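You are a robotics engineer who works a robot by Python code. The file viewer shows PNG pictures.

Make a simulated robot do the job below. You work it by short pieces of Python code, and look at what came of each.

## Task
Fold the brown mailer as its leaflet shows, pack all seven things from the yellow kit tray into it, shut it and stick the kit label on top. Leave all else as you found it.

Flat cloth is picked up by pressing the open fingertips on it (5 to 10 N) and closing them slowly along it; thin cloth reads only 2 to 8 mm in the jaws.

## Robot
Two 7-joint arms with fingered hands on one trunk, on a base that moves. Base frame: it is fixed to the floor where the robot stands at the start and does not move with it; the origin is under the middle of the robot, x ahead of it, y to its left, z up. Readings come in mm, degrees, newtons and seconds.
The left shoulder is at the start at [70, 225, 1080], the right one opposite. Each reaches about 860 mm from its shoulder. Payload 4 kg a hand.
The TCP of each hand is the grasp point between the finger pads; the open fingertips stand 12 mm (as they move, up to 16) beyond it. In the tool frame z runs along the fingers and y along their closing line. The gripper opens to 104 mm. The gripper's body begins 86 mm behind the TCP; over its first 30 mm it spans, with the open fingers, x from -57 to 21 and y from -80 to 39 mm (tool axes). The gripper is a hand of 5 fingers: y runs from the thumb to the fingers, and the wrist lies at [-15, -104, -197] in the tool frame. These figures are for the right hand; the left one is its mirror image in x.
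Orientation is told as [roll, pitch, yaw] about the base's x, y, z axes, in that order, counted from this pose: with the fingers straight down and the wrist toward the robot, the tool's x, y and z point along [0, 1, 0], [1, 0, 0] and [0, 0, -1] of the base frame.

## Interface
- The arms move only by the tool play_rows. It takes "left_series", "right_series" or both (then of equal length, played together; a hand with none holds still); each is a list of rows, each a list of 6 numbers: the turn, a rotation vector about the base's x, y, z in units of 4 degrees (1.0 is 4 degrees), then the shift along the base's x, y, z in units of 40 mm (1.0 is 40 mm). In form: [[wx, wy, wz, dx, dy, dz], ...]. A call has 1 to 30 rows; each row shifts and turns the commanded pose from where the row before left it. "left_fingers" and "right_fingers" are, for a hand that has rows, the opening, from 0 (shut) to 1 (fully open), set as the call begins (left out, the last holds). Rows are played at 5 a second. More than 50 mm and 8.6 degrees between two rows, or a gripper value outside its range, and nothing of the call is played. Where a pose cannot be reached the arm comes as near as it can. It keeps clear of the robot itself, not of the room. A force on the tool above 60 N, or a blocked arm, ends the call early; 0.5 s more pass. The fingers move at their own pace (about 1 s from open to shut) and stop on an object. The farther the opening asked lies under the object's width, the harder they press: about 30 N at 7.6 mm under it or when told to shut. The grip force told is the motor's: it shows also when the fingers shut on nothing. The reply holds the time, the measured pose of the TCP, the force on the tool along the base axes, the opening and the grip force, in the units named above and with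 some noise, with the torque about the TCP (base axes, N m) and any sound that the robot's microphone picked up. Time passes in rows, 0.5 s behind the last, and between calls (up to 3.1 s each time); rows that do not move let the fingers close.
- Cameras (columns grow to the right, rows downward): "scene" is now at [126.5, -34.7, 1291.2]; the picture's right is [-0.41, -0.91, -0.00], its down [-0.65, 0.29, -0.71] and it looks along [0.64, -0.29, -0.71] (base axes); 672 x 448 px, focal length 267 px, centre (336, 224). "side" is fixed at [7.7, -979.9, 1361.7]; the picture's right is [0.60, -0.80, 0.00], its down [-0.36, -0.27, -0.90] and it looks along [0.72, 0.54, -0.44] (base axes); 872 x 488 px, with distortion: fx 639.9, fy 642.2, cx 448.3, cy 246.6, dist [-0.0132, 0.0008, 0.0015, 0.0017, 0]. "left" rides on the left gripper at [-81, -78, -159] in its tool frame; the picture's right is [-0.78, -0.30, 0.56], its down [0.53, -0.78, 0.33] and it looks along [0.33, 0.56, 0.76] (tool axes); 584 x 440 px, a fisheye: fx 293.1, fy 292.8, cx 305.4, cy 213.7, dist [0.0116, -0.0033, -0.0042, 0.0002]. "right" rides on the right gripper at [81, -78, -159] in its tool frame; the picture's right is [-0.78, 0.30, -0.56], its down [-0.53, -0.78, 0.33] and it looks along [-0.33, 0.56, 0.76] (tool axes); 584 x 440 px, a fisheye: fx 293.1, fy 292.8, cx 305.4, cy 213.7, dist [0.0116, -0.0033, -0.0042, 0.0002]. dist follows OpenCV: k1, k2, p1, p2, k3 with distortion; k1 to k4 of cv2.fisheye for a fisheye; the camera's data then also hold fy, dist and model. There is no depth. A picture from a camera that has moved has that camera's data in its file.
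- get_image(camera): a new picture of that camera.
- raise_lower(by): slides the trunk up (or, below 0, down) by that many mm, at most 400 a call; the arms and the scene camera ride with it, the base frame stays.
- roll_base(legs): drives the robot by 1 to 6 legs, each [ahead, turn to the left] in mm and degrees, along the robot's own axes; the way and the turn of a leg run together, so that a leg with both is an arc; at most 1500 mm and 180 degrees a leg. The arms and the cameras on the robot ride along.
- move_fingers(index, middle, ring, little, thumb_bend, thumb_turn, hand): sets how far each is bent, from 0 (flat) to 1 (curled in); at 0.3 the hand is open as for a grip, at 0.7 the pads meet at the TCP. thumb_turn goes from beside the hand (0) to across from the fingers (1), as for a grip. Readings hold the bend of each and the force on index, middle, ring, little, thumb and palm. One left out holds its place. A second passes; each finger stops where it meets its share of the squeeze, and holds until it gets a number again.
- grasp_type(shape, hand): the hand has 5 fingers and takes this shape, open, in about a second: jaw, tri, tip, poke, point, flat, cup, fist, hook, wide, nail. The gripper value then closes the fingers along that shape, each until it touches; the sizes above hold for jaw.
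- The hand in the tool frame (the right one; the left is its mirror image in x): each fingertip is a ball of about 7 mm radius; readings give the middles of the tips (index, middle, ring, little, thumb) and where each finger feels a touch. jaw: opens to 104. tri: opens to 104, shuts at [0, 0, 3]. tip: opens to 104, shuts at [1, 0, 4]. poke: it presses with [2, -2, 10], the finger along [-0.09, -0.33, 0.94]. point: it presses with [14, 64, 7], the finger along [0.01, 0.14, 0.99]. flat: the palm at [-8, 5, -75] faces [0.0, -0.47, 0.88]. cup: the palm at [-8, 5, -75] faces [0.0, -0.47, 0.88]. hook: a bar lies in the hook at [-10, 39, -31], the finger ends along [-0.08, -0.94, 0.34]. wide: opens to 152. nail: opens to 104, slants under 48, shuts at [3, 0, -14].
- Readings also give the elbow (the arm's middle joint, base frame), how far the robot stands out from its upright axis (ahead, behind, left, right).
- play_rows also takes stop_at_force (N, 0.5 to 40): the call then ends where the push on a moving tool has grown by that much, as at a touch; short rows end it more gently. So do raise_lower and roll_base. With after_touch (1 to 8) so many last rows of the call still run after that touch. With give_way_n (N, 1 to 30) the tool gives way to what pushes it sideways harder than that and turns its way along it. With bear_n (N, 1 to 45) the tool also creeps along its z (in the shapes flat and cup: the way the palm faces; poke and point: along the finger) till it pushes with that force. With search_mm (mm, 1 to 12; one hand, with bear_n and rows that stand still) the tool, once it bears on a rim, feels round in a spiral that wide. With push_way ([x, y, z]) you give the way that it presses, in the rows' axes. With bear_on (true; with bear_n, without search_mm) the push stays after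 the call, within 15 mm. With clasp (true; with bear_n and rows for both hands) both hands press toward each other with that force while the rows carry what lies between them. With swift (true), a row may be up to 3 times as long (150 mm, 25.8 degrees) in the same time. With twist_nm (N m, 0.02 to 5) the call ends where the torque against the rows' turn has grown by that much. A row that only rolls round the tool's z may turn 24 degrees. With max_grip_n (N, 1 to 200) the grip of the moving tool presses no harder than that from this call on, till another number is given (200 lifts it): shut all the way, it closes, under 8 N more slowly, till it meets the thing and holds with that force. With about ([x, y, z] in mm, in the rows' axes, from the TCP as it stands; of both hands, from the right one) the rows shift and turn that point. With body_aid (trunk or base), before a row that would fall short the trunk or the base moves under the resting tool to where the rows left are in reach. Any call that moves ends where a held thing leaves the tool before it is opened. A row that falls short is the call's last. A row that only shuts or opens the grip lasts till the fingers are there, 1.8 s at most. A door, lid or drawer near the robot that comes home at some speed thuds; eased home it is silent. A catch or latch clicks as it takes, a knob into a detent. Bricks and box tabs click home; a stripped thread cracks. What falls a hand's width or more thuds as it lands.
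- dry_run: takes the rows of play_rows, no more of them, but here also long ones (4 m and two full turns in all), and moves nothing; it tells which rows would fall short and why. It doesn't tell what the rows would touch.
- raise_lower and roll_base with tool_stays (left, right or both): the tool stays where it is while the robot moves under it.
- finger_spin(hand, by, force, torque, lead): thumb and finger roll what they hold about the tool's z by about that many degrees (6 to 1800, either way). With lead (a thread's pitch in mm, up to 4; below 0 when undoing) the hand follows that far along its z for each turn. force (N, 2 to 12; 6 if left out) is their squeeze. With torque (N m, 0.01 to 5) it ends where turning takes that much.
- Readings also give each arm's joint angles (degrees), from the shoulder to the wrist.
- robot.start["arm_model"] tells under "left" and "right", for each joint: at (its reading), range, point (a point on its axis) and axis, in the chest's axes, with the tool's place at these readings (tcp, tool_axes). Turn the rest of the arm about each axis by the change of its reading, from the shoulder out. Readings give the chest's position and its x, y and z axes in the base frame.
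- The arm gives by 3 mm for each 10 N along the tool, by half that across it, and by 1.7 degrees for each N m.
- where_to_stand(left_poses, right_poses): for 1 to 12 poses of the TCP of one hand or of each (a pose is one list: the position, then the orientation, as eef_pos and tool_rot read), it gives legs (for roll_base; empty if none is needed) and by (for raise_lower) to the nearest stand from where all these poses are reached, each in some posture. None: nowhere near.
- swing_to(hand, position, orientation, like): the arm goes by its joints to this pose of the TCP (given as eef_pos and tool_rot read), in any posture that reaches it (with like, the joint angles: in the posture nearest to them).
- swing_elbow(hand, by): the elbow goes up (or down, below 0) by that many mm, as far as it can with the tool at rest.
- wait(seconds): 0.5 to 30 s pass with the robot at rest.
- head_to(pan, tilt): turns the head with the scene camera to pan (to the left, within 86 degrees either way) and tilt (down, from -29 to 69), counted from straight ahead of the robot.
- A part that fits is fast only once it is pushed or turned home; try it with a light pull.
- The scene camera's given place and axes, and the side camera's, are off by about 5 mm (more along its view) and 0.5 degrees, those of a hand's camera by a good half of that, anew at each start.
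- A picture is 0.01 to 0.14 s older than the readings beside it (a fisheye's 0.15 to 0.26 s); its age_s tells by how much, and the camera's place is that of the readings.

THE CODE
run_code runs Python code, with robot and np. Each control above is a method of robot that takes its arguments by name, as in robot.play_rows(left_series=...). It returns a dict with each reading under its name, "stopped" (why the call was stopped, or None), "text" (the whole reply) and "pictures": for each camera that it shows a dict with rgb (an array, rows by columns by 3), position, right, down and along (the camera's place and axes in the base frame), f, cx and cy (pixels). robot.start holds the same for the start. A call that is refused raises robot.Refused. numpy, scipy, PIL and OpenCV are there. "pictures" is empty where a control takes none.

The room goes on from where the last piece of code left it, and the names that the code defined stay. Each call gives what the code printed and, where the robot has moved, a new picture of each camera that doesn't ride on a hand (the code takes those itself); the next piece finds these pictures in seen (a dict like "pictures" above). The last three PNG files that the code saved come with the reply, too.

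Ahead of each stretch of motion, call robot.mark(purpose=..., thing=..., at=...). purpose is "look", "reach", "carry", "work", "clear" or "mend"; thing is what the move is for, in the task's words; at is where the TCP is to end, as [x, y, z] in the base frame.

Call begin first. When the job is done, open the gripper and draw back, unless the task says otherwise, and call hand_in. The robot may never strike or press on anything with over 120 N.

Request:
begin()

```text
The code runs in /workdir/runs/start0.
time: 0.0
left_eef_pos: [555.4, -84.4, 1176.6]
left_tool_rot: [0.0, 0.0, 0.0]
left_contact_force: [0.3, -0.7, 0.2]
left_torque: [0.03, 0.04, 0.04]
left_opening: 103.6
left_grasp_force: 0.1
left_shape: jaw
left_bend: [0.3, 0.3, 0.3, 0.3, 0.3, 0.97]
left_finger forces: [0.0, 0.1, 0.0, 0.1, 0.1, 0.0]
left_fingertips: [[-5.9, 58.3, 2.4], [11.2, 58.7, 4.6], [28.8, 59.9, -0.7], [42.3, 56.6, -18.4], [-0.3, -59.1, 2.3]]
left_joint angles: [104.1, -9.3, -48.6, 64.3, 45.8, -115.2, 54.6]
left_elbow: [381.2, 161.3, 1169.4]
right_eef_pos: [339.8, -406.8, 1051.2]
right_tool_rot: [0.0, -0.1, 0.0]
right_contact_force: [-0.4, 0.0, 0.0]
right_torque: [0.01, -0.01, 0.0]
right_opening: 103.7
right_grasp_force: 0.0
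right_shape: jaw
right_bend: [0.3, 0.3, 0.3, 0.3, 0.3, 0.97]
right_finger forces: [0.0, 0.1, 0.0, 0.0, 0.0, 0.0]
right_fingertips: [[6.4, 58.5, 2.8], [-10.5, 59.3, 4.1], [-28.1, 59.2, -0.1], [-43.1, 57.8, -18.9], [-0.5, -58.9, 2.2]]
right_joint angles: [2.3, 74.4, 50.8, 130.1, 89.6, -109.6, 29.3]
right_elbow: [87.2, -548.5, 1006.9]
trunk travel left (down, up): [-575.0, 365.0]
robot x, y, heading: [-1.0, 3.0, -0.1]
stands out: [631.0, 270.0, 308.0, 619.0]
chest position: [0.1, 0.6, 1080.0]
chest axes: [[1.0, 0.0, -0.0002], [0.0, 1.0, 0.0002], [0.0002, -0.0002, 1.0]]
head pan, tilt: [-24.2, 45.1]
at 0 s; pictures: scene, side
```

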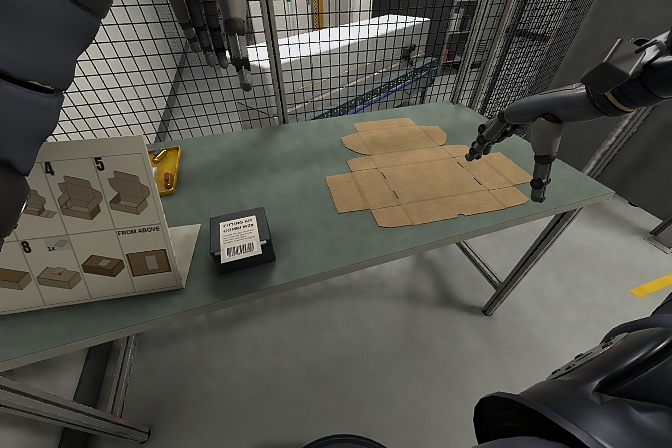

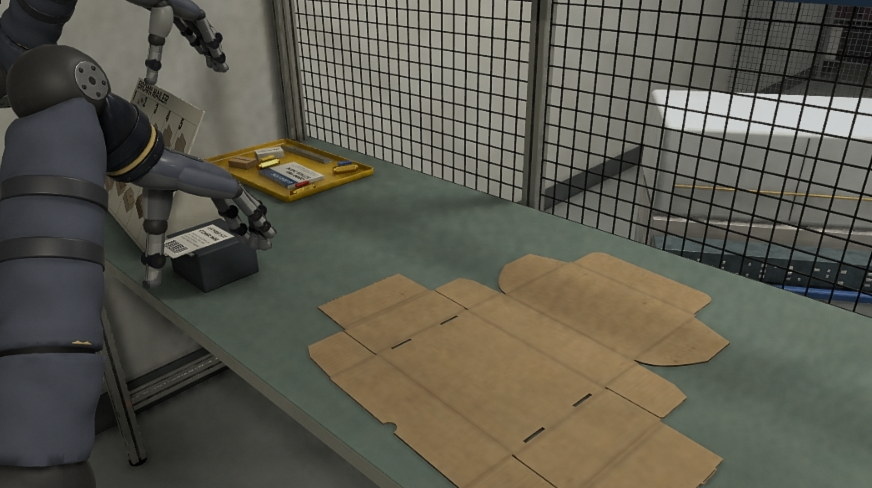

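```python
import numpy as np, cv2, os, json
from PIL import Image
print(robot.start.keys())
print(robot.start['arm_model'])
P={}
for c in ['scene','side','left','right']:
    r=robot.get_image(camera=c)
    print(c, r.keys() if c=='scene' else '')
    p=r['pictures'][c]
    P[c]=p
    print({k:v for k,v in p.items() if k!='rgb'})
def save(name, rgb, scale=1, crop=None):
    im=rgb
    if crop is not None:
        x0,y0,x1,y1=crop; im=im[y0:y1,x0:x1]
    im=cv2.resize(im,None,fx=scale,fy=scale,interpolation=cv2.INTER_CUBIC)
    Image.fromarray(im).save(name)
save('left.png',P['left']['rgb'],2)
save('right.png',P['right']['rgb'],2)
save('scene.png',P['scene']['rgb'],2)
print(os.getcwd(), os.listdir('.'))
```

```text
dict_keys(['stopped', 'text', 'time', 'left_eef_pos', 'left_tool_rot', 'left_contact_force', 'left_torque', 'left_opening', 'left_grasp_force', 'left_shape', 'left_bend', 'left_finger forces', 'left_fingertips', 'left_joint angles', 'left_elbow', 'right_eef_pos', 'right_tool_rot', 'right_contact_force', 'right_torque', 'right_opening', 'right_grasp_force', 'right_shape', 'right_bend', 'right_finger forces', 'right_fingertips', 'right_joint angles', 'right_elbow', 'trunk travel left (down, up)', 'robot x, y, heading', 'stands out', 'chest position', 'chest axes', 'head pan, tilt', 'pictures', 'arm_model'])
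{'left': {'at': [104.09, -9.34, -48.63, 64.33, 45.85, -115.17, 54.6], 'range': [[-66.0, 170.0], [-23.0, 147.0], [-147.0, 147.0], [2.0, 144.0], [-164.0, 164.0], [-115.0, 115.0], [-172.0, 172.0]], 'point': [[69.8, 155.2, 0.0], [69.8, 225.2, 0.0], [164.6, 209.2, 23.8], [380.1, 156.9, 91.6], [415.9, 87.2, 155.6], [450.2, -68.3, 293.8], [483.3, -68.3, 249.9]], 'axis': [[0.0, -1.0, 0.0002], [-0.2436, 0.0002, 0.9699], [-0.957, 0.1623, -0.2404], [0.0788, -0.6523, -0.7538], [-0.1629, 0.7376, -0.6553], [-0.6507, -0.5796, -0.4906], [-0.6019, 0.0, 0.7985]], 'slides': [False, False, False, False, False, False, False], 'tcp': [554.7, -83.3, 96.6], 'tool_axes': [[-0.0004, 1.0, -0.0002], [1.0, 0.0004, 0.0002], [0.0002, -0.0002, -1.0]]}, 'right': {'at': [2.25, 74.41, 50.77, 130.08, 89.63, -109.6, 29.3], 'range': [[-66.0, 170.0], [-23.0, 147.0], [-147.0, 147.0], [2.0, 144.0], [-164.0, 164.0], [-115.0, 115.0], [-172.0, 172.0]], 'point': [[69.8, -154.8, 0.1], [69.8, -224.8, 0.1], [70.9, -320.1, -26.4], [85.4, -546.8, -73.0], [138.4, -518.5, 8.5], [234.1, -421.3, 169.2], [267.2, -421.3, 125.2]], 'axis': [[0.0, -1.0, 0.0002], [-0.9992, 0.0, -0.0395], [0.0106, -0.9633, -0.2682], [-0.7981, -0.1698, 0.5781], [0.4541, 0.4611, 0.7623], [0.3908, -0.872, 0.2947], [0.6019, -0.0001, -0.7985]], 'slides': [False, False, False, False, False, False, False], 'tcp': [338.6, -406.3, -28.1], 'tool_axes': [[0.0, 1.0, -0.0001], [1.0, 0.0, 0.0002], [0.0002, -0.0001, -1.0]]}}
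scene dict_keys(['stopped', 'text', 'taken', 'pictures'])
{'position': array([ 126.5,  -34.7, 1291.2]), 'right': array([-4.105e-01, -9.119e-01, -1.000e-04]), 'down': array([-0.6463,  0.2911, -0.7053]), 'along': array([ 0.6432, -0.2895, -0.7089]), 'f': 267.2, 'cx': 336.0, 'cy': 224.0, 'age_s': 0.043}
side 
{'position': array([   7.7, -979.9, 1361.7]), 'right': array([ 0.6018, -0.7986,  0.    ]), 'down': array([-0.3552, -0.2677, -0.8957]), 'along': array([ 0.7153,  0.539 , -0.4448]), 'f': 639.9, 'cx': 448.3, 'cy': 246.6, 'fy': 642.2, 'dist': array([-0.0132,  0.0008,  0.0015,  0.0017,  0.    ]), 'model': 'radial', 'age_s': 0.046}
left 
{'position': array([ 477. , -165.5, 1335.3]), 'right': array([-0.2962, -0.7768, -0.5557]), 'down': array([-0.7769,  0.5345, -0.333 ]), 'along': array([ 0.5557,  0.3331, -0.7617]), 'f': 293.1, 'cx': 305.4, 'cy': 213.7, 'fy': 292.8, 'dist': array([ 0.0116, -0.0033, -0.0042,  0.0002]), 'model': 'fisheye', 'age_s': 0.172}
right 
{'position': array([ 260.2, -324.8, 1210.7]), 'right': array([ 0.2959, -0.7762,  0.5567]), 'down': array([-0.7766, -0.5348, -0.3329]), 'along': array([ 0.5562, -0.3338, -0.7611]), 'f': 293.1, 'cx': 305.4, 'cy': 213.7, 'fy': 292.8, 'dist': array([ 0.0116, -0.0033, -0.0042,  0.0002]), 'model': 'fisheye', 'age_s': 0.155}
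/workdir/runs/start0 ['now.json', '.link', '.new', '.mark', 'scene.png', '.shown', 'printed.txt', 'left.png', 'pics', 'right.png']
at 0 s; pictures: left.png, right.png, scene.png
```

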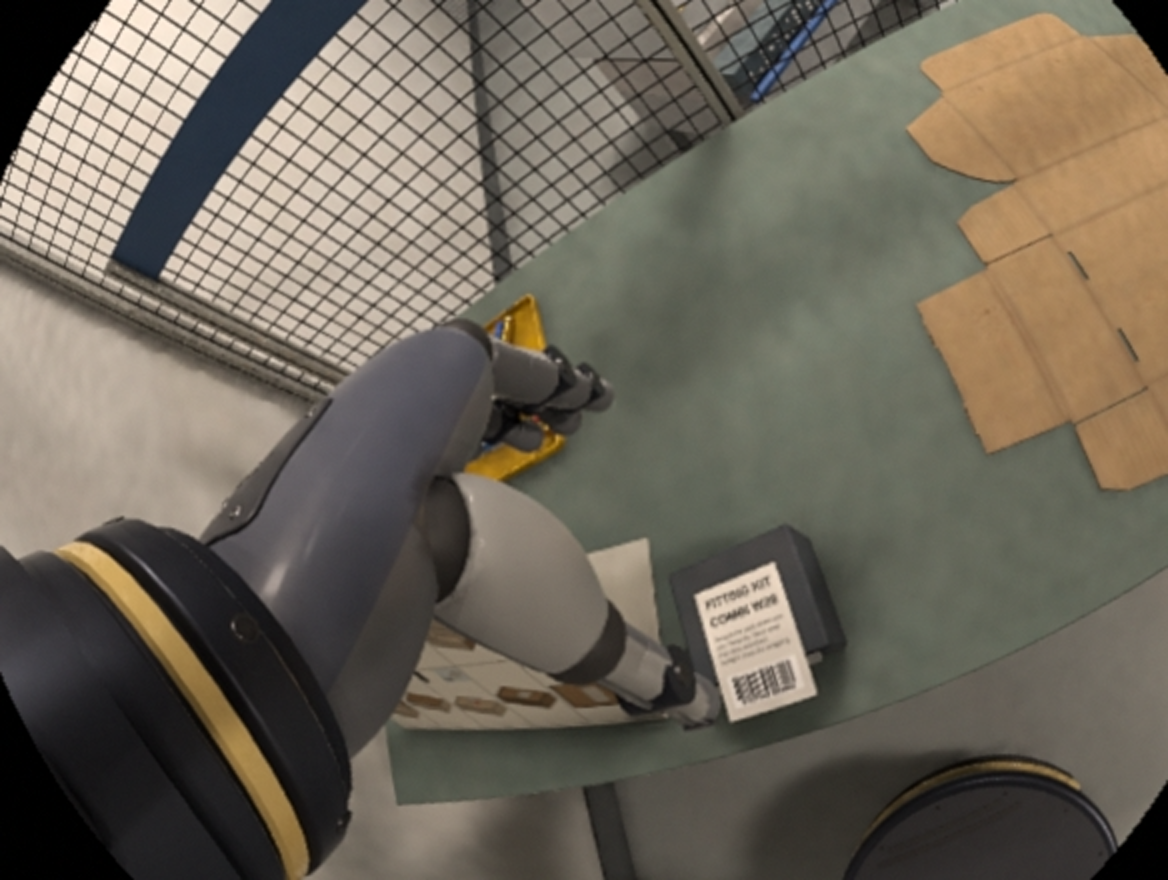

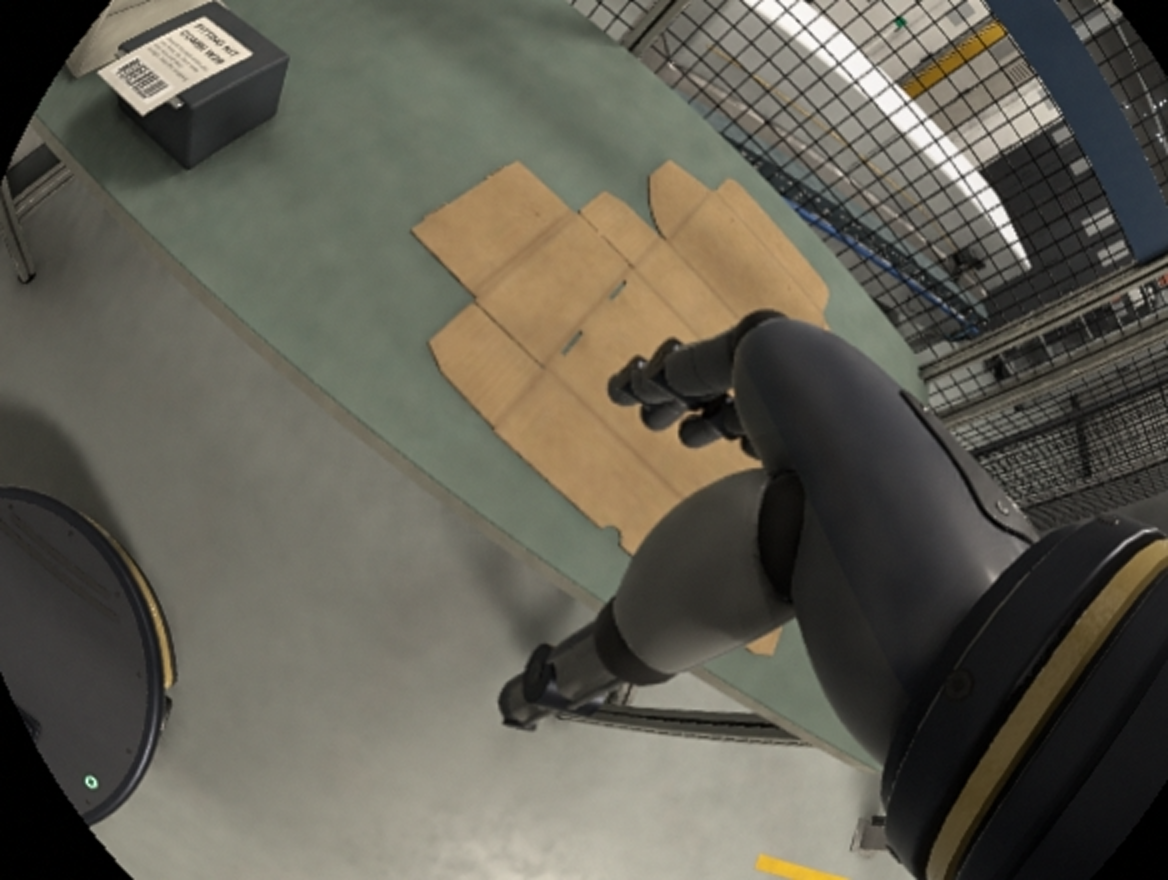

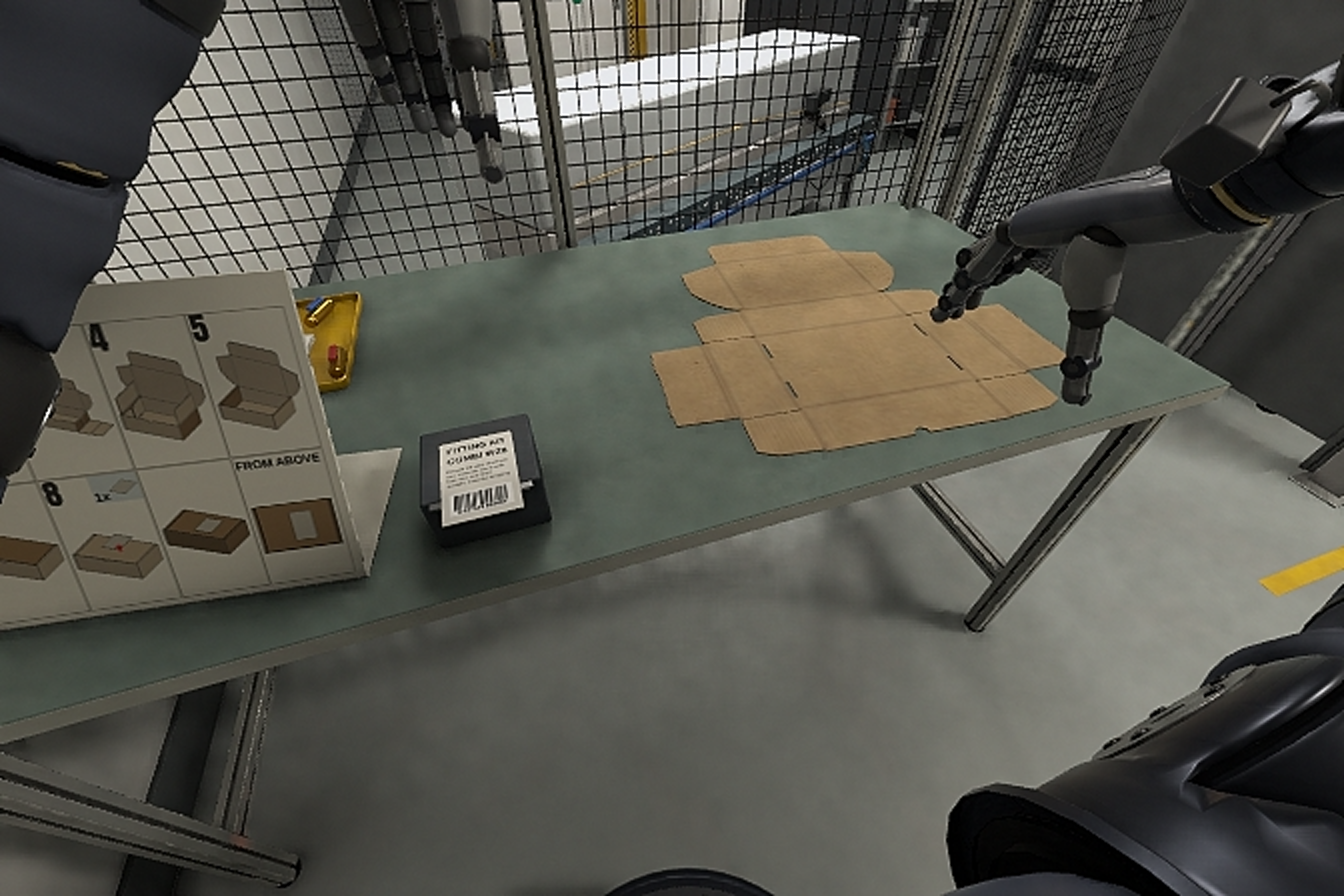

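```python
helpers = r'''
import numpy as np, cv2
from PIL import Image
from scipy.spatial.transform import Rotation as Rot
def camR(p): return np.array([p['right'],p['down'],p['along']],float)
def Kof(p): return np.array([[p['f'],0,p['cx']],[0,p.get('fy',p['f']),p['cy']],[0,0,1]],float)
def ray(p,uv):
    uv=np.array(uv,float).reshape(-1,1,2)
    K=Kof(p); m=p.get('model')
    if m=='fisheye':
        x=(uv[:,0,0]-K[0,2])/K[0,0]; y=(uv[:,0,1]-K[1,2])/K[1,1]
        td=np.hypot(x,y); k=p['dist']; t=td.copy()
        for i in range(20):
            t=td/(1+k[0]*t**2+k[1]*t**4+k[2]*t**6+k[3]*t**8)
        s=np.sin(t)/np.maximum(td,1e-9)
        d=np.stack([x*s,y*s,np.cos(t)],1)
    else:
        if m=='radial': n=cv2.undistortPoints(uv,K,np.array(p['dist'],float))[:,0]
        else: n=(uv[:,0]-K[:2,2])/np.array([K[0,0],K[1,1]])
        d=np.c_[n,np.ones(len(n))]
    d=d@camR(p); d/=np.linalg.norm(d,axis=1,keepdims=True)
    return d
def proj(p,X):
    X=np.array(X,float).reshape(-1,3)
    c=(X-np.array(p['position']))@camR(p).T
    K=Kof(p); m=p.get('model')
    if m=='fisheye':
        r=np.hypot(c[:,0],c[:,1]); t=np.arctan2(r,c[:,2]); k=p['dist']
        td=t*(1+k[0]*t**2+k[1]*t**4+k[2]*t**6+k[3]*t**8)
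        x=c[:,0]/np.maximum(r,1e-9)*td; y=c[:,1]/np.maximum(r,1e-9)*td
    else:
        x=c[:,0]/c[:,2]; y=c[:,1]/c[:,2]
        if m=='radial':
            k1,k2,p1,p2,k3=p['dist']; r2=x*x+y*y; f=1+k1*r2+k2*r2*r2+k3*r2**3
            x,y=x*f+2*p1*x*y+p2*(r2+2*x*x), y*f+p1*(r2+2*y*y)+2*p2*x*y
    return np.stack([x*K[0,0]+K[0,2],y*K[1,1]+K[1,2]],1)
def onz(p,uv,z):
    d=ray(p,uv); o=np.array(p['position'],float)
    t=(z-o[2])/d[:,2]
    return o+d*t[:,None]
def tri(obs):
    A=np.zeros((3,3)); b=np.zeros(3); L=[]
    for p,uv in obs:
        d=ray(p,uv)[0]; o=np.array(p['position'],float)
        M=np.eye(3)-np.outer(d,d); A+=M; b+=M@o; L.append((M,o))
    X=np.linalg.solve(A,b)
    return X,[float(np.linalg.norm(M@(X-o))) for M,o in L]
def save(name, rgb, scale=1, crop=None, grid=0, gamma=1.0):
    im=rgb; x0=y0=0
    if crop is not None:
        x0,y0,x1,y1=crop; im=im[y0:y1,x0:x1]
    h,w=im.shape[:2]
    im=cv2.resize(np.ascontiguousarray(im),None,fx=scale,fy=scale,interpolation=cv2.INTER_CUBIC)
    if gamma!=1.0: im=(255*(im/255.)**gamma).astype(np.uint8)
    if grid:
        for x in range((x0+grid-1)//grid*grid,x0+w,grid):
            X=int((x-x0+0.5)*scale); cv2.line(im,(X,0),(X,8),(255,255,0),1); cv2.putText(im,str(x),(X+2,20),0,0.4,(255,255,0),1)
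            for y in range((y0+grid-1)//grid*grid,y0+h,grid):
                Y=int((y-y0+0.5)*scale); cv2.circle(im,(X,Y),1,(0,255,255),-1)
        for y in range((y0+grid-1)//grid*grid,y0+h,grid):
            Y=int((y-y0+0.5)*scale); cv2.line(im,(0,Y),(8,Y),(255,255,0),1); cv2.putText(im,str(y),(10,Y+4),0,0.4,(255,255,0),1)
    if name: Image.fromarray(im).save(name)
    return im
def ortho(p,z,xr,yr,s=2.0,grid=50,name=None,gamma=1.0):
    # top view: up=+x, right=-y
    H=int((xr[1]-xr[0])*s); W=int((yr[1]-yr[0])*s)
    xs=xr[1]-(np.arange(H)+.5)/s; ys=yr[1]-(np.arange(W)+.5)/s
    X,Y=np.meshgrid(xs,ys,indexing='ij')
    uv=proj(p,np.stack([X.ravel(),Y.ravel(),np.full(X.size,z)],1)).reshape(H,W,2).astype(np.float32)
    im=cv2.remap(p['rgb'],uv[...,0],uv[...,1],cv2.INTER_CUBIC)
    if gamma!=1.0: im=(255*(im/255.)**gamma).astype(np.uint8)
    if grid:
        for x in range(int(np.ceil(xr[0]/grid))*grid,int(xr[1]),grid):
            r=int((xr[1]-x)*s); cv2.putText(im,str(x),(2,r+4),0,0.4,(255,255,0),1)
            for y in range(int(np.ceil(yr[0]/grid))*grid,int(yr[1]),grid):
                c=int((yr[1]-y)*s); cv2.circle(im,(c,r),1,(0,255,255),-1)
        for y in range(int(np.ceil(yr[0]/grid))*grid,int(yr[1]),grid):
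            c=int((yr[1]-y)*s); cv2.putText(im,str(y),(c-15,12),0,0.4,(255,255,0),1)
    if name: Image.fromarray(im).save(name)
    return im
'''
open('helpers.py','w').write(helpers)
exec(helpers)
def grab(c,n=1):
    ps=[robot.get_image(camera=c)['pictures'][c] for i in range(n)]
    p=dict(ps[-1]); p['rgb']=np.mean([q['rgb'].astype(float) for q in ps],0).round().astype(np.uint8)
    return p
P0={c:grab(c,4) for c in ['scene','side','left','right']}
save('a.png',P0['scene']['rgb'],5,(0,120,210,330),gamma=0.7)
save('b.png',P0['side']['rgb'],3,(290,230,760,488),grid=20)
save('c.png',P0['side']['rgb'],6,(190,120,390,220),grid=20)
```

```text
at 0 s; pictures: a.png, b.png, c.png
```

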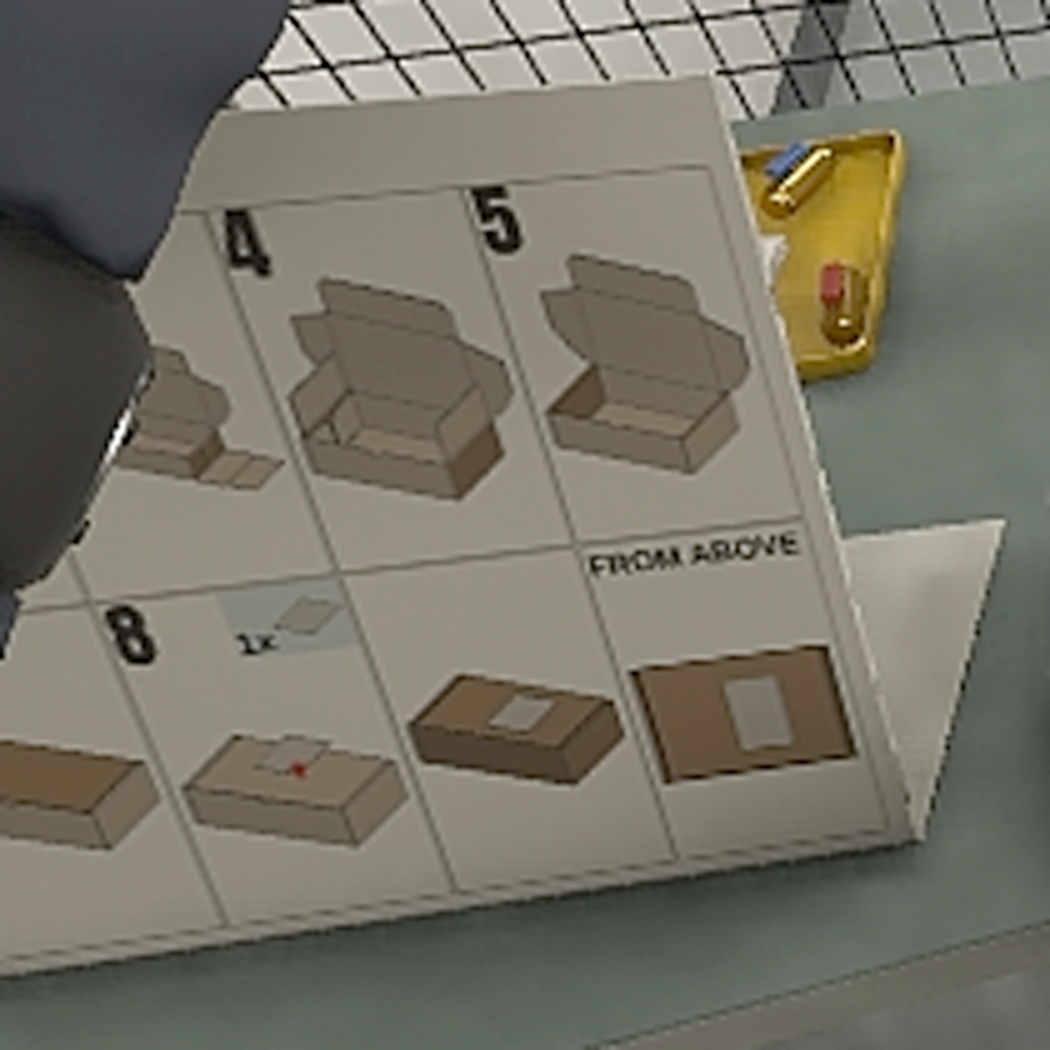

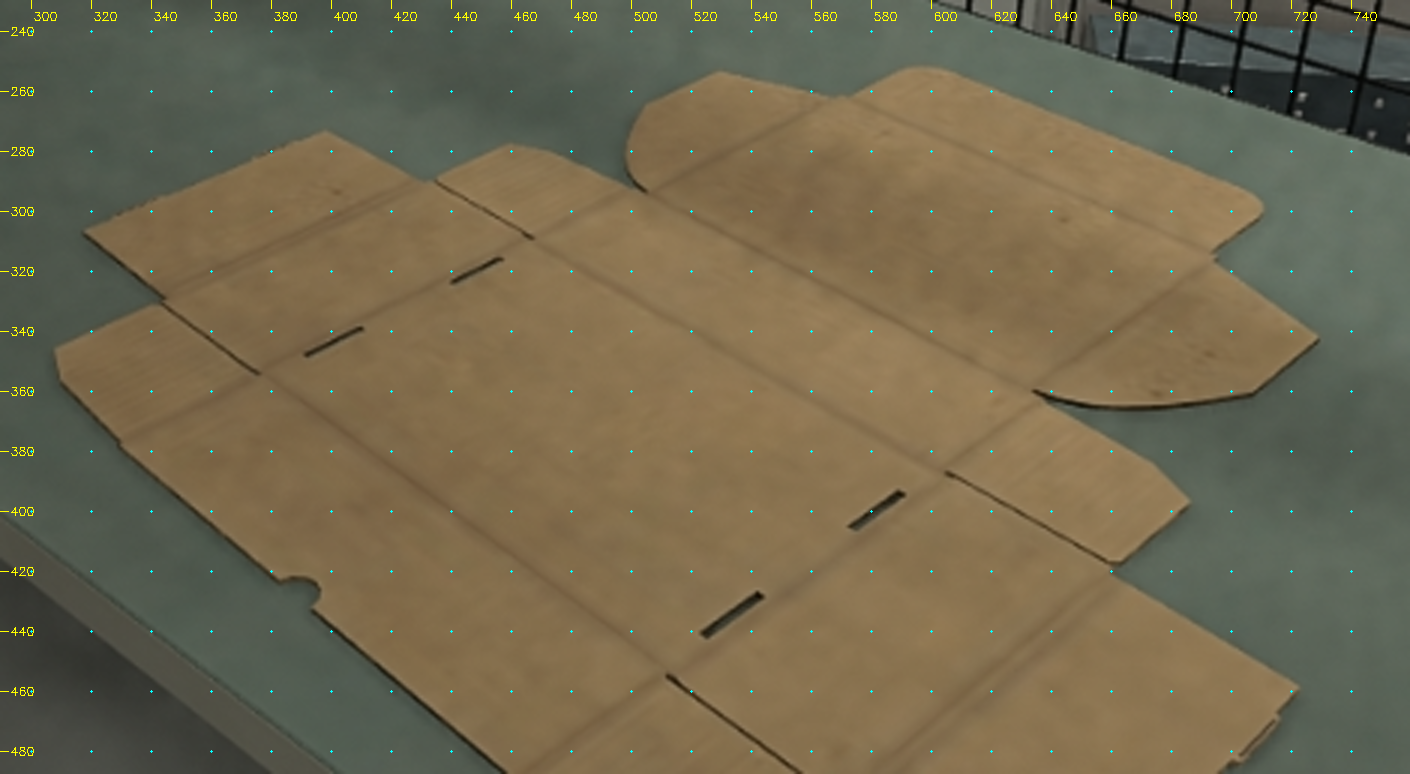

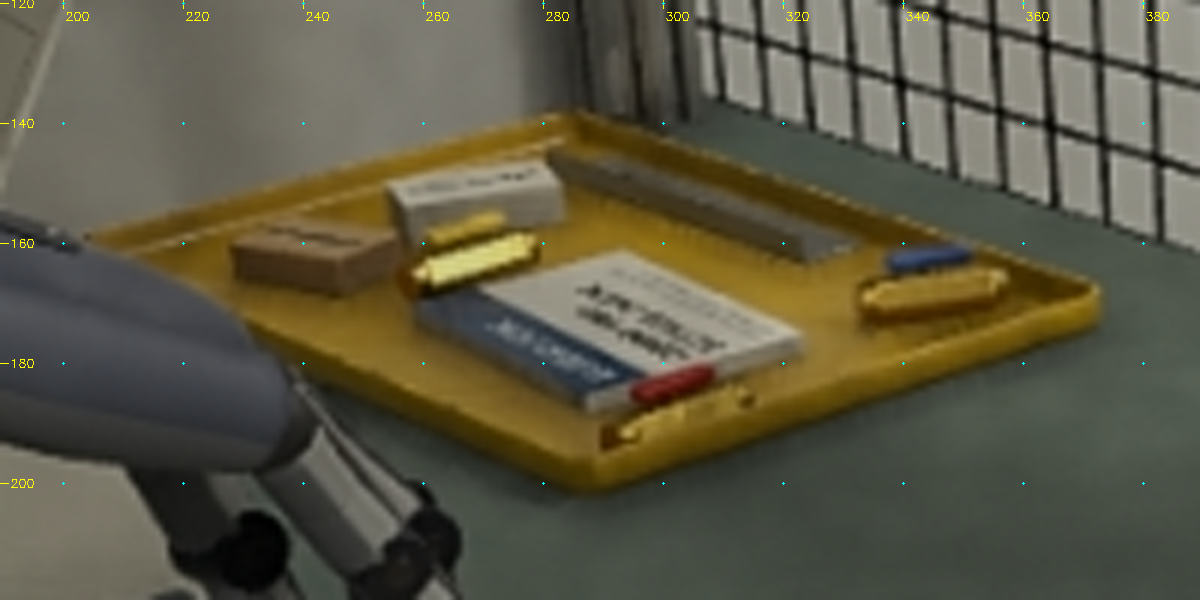

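```python
save('a.png',P0['scene']['rgb'],5,(315,105,545,235),grid=10)
save('b.png',P0['right']['rgb'],5,(195,70,425,290),grid=10)
save('c.png',P0['left']['rgb'],5,(440,0,584,255),grid=10)
```

```text
at 0 s; pictures: a.png, b.png, c.png
```

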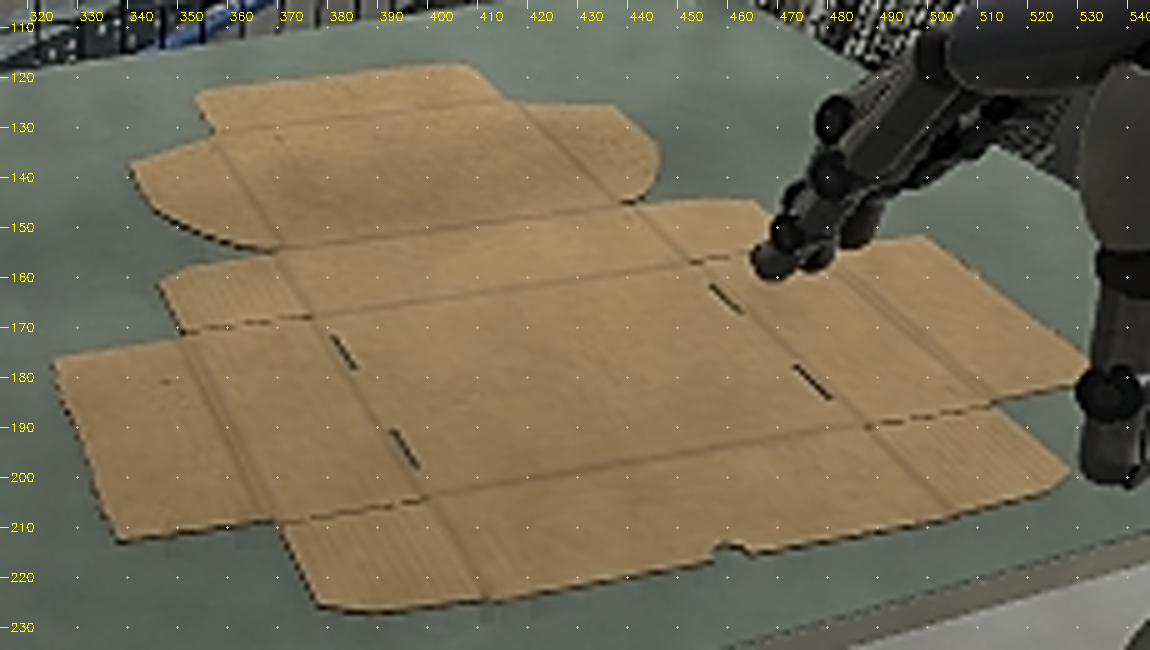

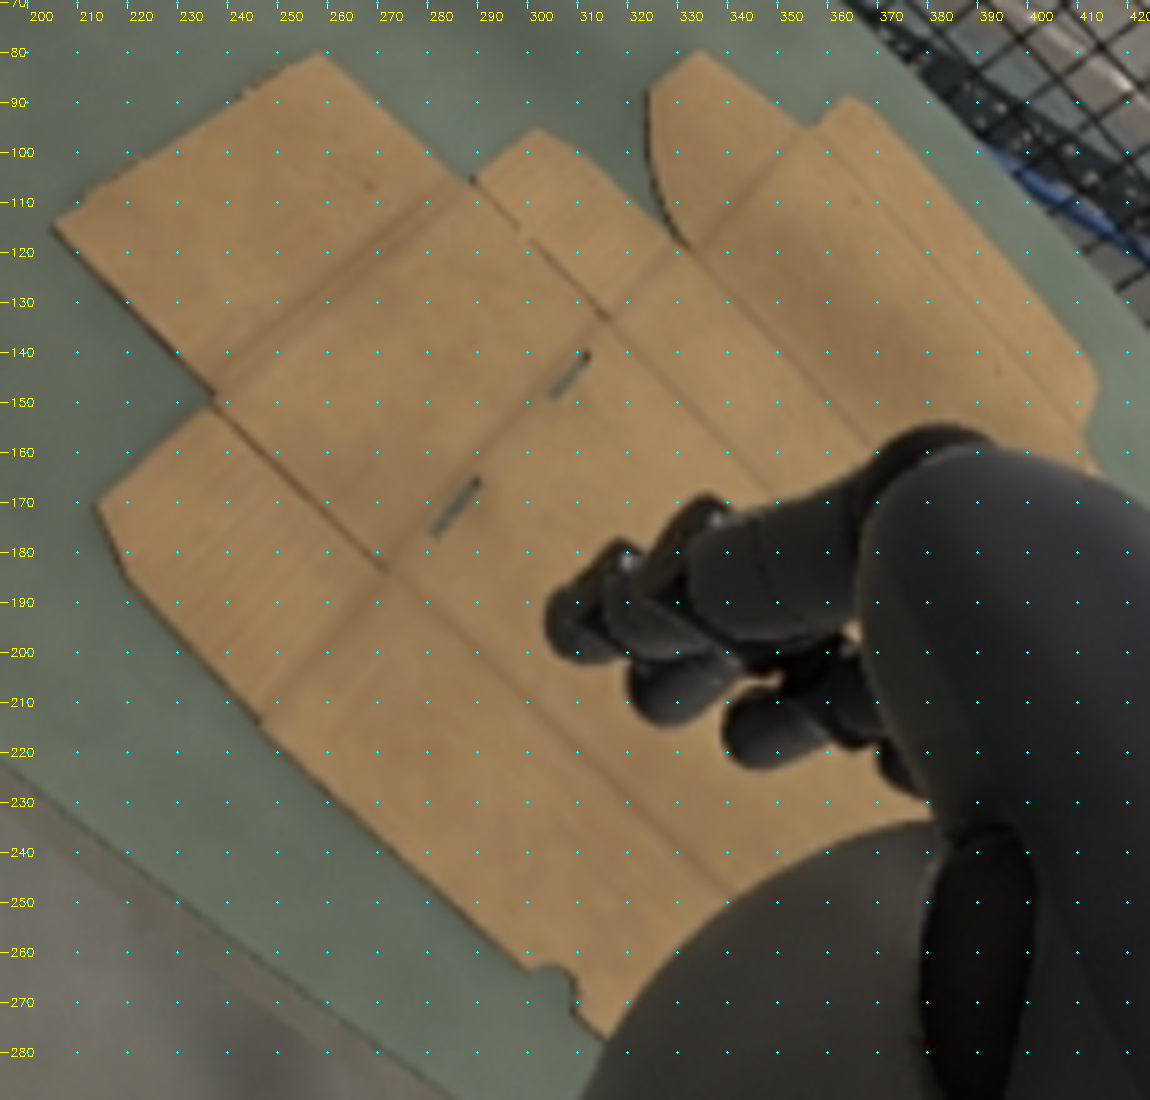

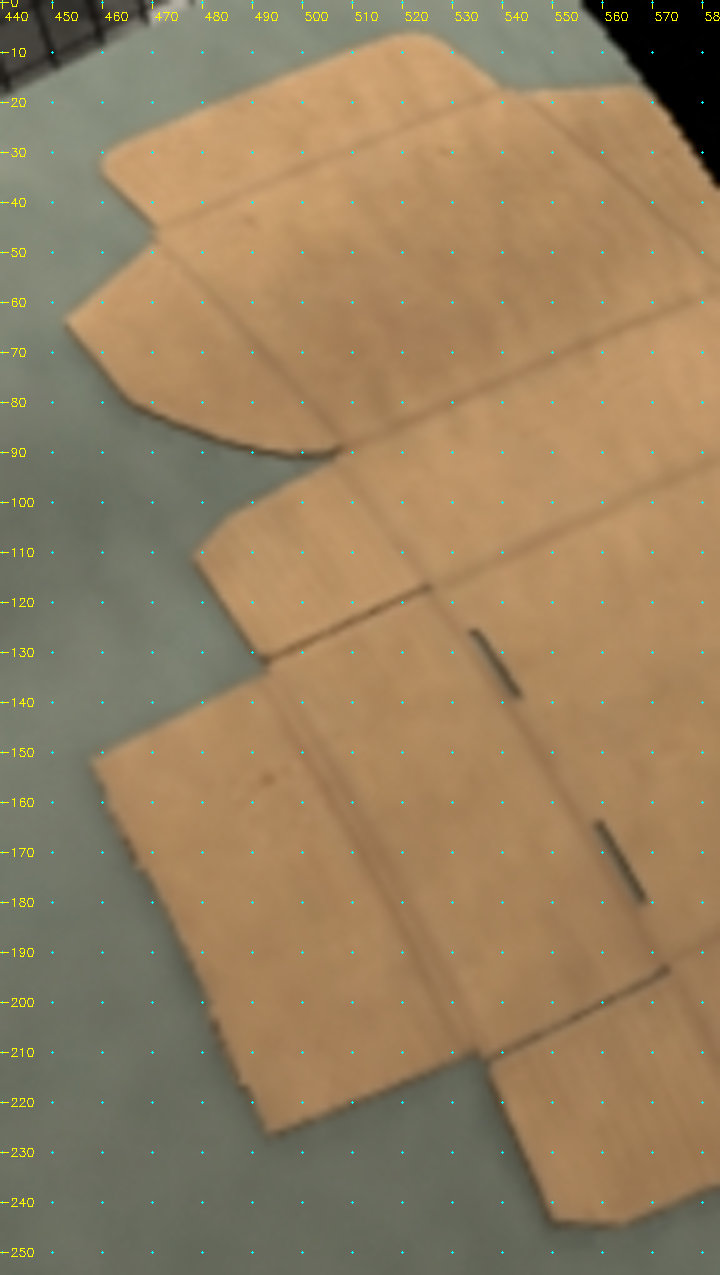

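```python
F={ # scene, side, right, left
'base_FL':[(400,204.2),(376,354),(272,183.6),(573,193.5)],
'base_BL':[(377,167.6),(467,308.5),(316,133),(525.5,117)],
'base_BR':[(453,157),(605,387.3),None,None],
'base_FR':[(488,190),(512,455),None,None],
'inL_F':[(338,213),(317.5,306.5),(204.8,115),(493.5,226.3)],
'inL_B':[(325,176.3),(398,273.5),(258,80.2),(457.8,151.3)],
'slotLF':[(395.5,194),(401,343.5),(285.5,171.2),(563.8,171.7)],
'slotLB':[(383.3,175),(448.5,319.7),(308.5,145),(538.7,132.2)],
'slotRF':[(477,181),(533.7,434.7),None,None],
'slotRB':[(459.8,164.3),(582,399.7),None,None],
'earFL_tip':[(378,225.7),(308,345.5),(213.3,170.8),(550,243.5)],
'wingL_tip':[(340.2,137.3),(529,253.7),(334,79.7),(452.7,64)],
'wingR_tip':[(437,125.7),(729,343),None,None],
'lid_L':[(369.5,154.7),(505,293),(332,119.5),(508,89.5)],
'lid_R':[(440,145),(635,360),None,None],
'lidtop_L':[(357.5,131.5),(570,262),(357,95.5),(471,46.5)],
'inR_B':[(499.5,151.8),(722.5,458.5),None,None],
'front_L':[(412,224.6),(329.5,377),(246.5,214.2),None],
'earBR':[(465.5,144.7),(674,384),None,None],
}
cams=['scene','side','right','left']
for k,v in F.items():
    obs=[(P0[c],uv) for c,uv in zip(cams,v) if uv is not None]
    X,e=tri(obs)
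    print(k,X.round(1),np.round(e,1))
```

```text
base_FL [ 567.8 -426.7  802.4] [1.9 5.  5.3 3.6]
base_BL [ 750.5 -460.9  803.5] [1.  5.2 5.  3.1]
base_BR [ 696.2 -730.6  803. ] [2.7 2.7]
base_FR [ 510.3 -696.9  804.7] [2.1 2.1]
inL_F [ 607.7 -257.6  801.8] [1.  5.2 5.9 5.8]
inL_B [ 775.2 -289.9  803.2] [0.9 6.7 5.3 5.4]
slotLF [ 610.  -439.3  803.1] [2.1 5.4 5.3 4.4]
slotLB [ 705.3 -457.2  803.6] [1.3 5.3 4.5 3.5]
slotRF [ 556.4 -700.   804.7] [2.7 2.7]
slotRB [ 650.7 -718.2  804.7] [2. 2.]
earFL_tip [ 522.  -329.6  801.5] [1.4 4.7 6.1 5.4]
wingL_tip [ 985.2 -440.5  803.6] [1.6 5.6 4.5 3.4]
wingR_tip [ 908.8 -835.7  802.5] [3.6 3.6]
lid_L [ 832.2 -482.8  801.8] [2.3 4.6 3.9 4.7]
lid_R [ 776.2 -740.1  805.7] [2.8 2.8]
lidtop_L [1000.2 -520.9  804.5] [0.5 5.4 4.6 1.6]
inR_B [ 653.5 -898.4  806.1] [2.2 2.2]
front_L [ 488.3 -410.   800.5] [2.7 3.8 4.2]
earBR [ 730.3 -809.7  819.3] [1.9 1.9]
at 0 s; pictures: none, as the robot has not moved
```

```python
from scipy.optimize import least_squares
F.pop('earBR',None)
def adj(p,d):
    # d: dpos in cam frame(3), rotvec in cam frame (deg)
    R=camR(p); q=dict(p)
    q['position']=np.array(p['position'])+np.array(d[:3])@R
    R2=Rot.from_rotvec(np.radians(d[3:])).as_matrix().T@R
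    q['right'],q['down'],q['along']=R2
    return q
keys=list(F)
sig={'scene':(5,5,8,.5,.5,.5),'side':(5,5,8,.5,.5,.5),'right':(3,3,4,.3,.3,.3),'left':(3,3,4,.3,.3,.3)}
X0=np.array([tri([(P0[c],uv) for c,uv in zip(cams,F[k]) if uv is not None])[0] for k in keys])
def res(v):
    D=v[:24].reshape(4,6); z=v[24]; XY=v[25:].reshape(-1,2); r=[]
    for ci,c in enumerate(cams):
        q=adj(P0[c],D[ci]); r+=list(D[ci]/sig[c])
        for k,xy in zip(keys,XY):
            if F[k][ci] is not None: r+=list((proj(q,[*xy,z])[0]-F[k][ci])/0.5)
    return np.array(r)
s=least_squares(res,np.r_[np.zeros(24),803,X0[:,:2].ravel()])
D=s.x[:24].reshape(4,6); print(D.round(2), s.x[24], np.sqrt(np.mean(s.fun**2)))
cov=np.linalg.inv(s.jac.T@s.jac); print(np.sqrt(np.diag(cov))[24:29])
CAL={c:D[i] for i,c in enumerate(cams)}
PT={k:xy for k,xy in zip(keys,s.x[25:].reshape(-1,2))}
for k in keys: print(k,PT[k].round(1))
ZB=s.x[24]
ortho(adj(P0['side'],CAL['side']),ZB,(380,1120),(-950,-200),s=1.5,name='a.png')
ortho(adj(P0['scene'],CAL['scene']),ZB-2,(250,1250),(-1300,600),s=0.75,grid=100,name='b.png')
ortho(adj(P0['side'],CAL['side']),ZB-2,(350,1250),(-400,700),s=1.2,grid=100,name='c.png')
```

```text
[[ 0.67 -1.01  8.7   0.14 -0.07  0.41]
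 [-0.38 -0.23  1.43  0.28  0.21  0.23]
 [ 2.63  1.8   4.09 -0.1  -0.02 -0.22]
 [-3.62  3.05 -1.2   0.11 -0.11  0.1 ]] 803.3349351394651 0.4979913988289412
[4.36412269 3.45240777 2.66478749 4.73508557 3.0600844 ]
base_FL [ 568.6 -426.3]
base_BL [ 752.1 -461.4]
base_BR [ 698.6 -730.1]
base_FR [ 514.6 -694.6]
inL_F [ 608.8 -258. ]
inL_B [ 777.1 -290.6]
slotLF [ 611.1 -439. ]
slotLB [ 706.7 -457.5]
slotRF [ 560.1 -698.1]
slotRB [ 655.4 -716.9]
earFL_tip [ 523.  -329.3]
wingL_tip [ 987.7 -442. ]
wingR_tip [ 909.  -836.6]
lid_L [ 832.4 -484. ]
lid_R [ 781.5 -739.6]
lidtop_L [1003.3 -522.3]
inR_B [ 657.9 -897.6]
front_L [ 489.5 -410.9]
at 0 s; pictures: a.png, b.png, c.png
```

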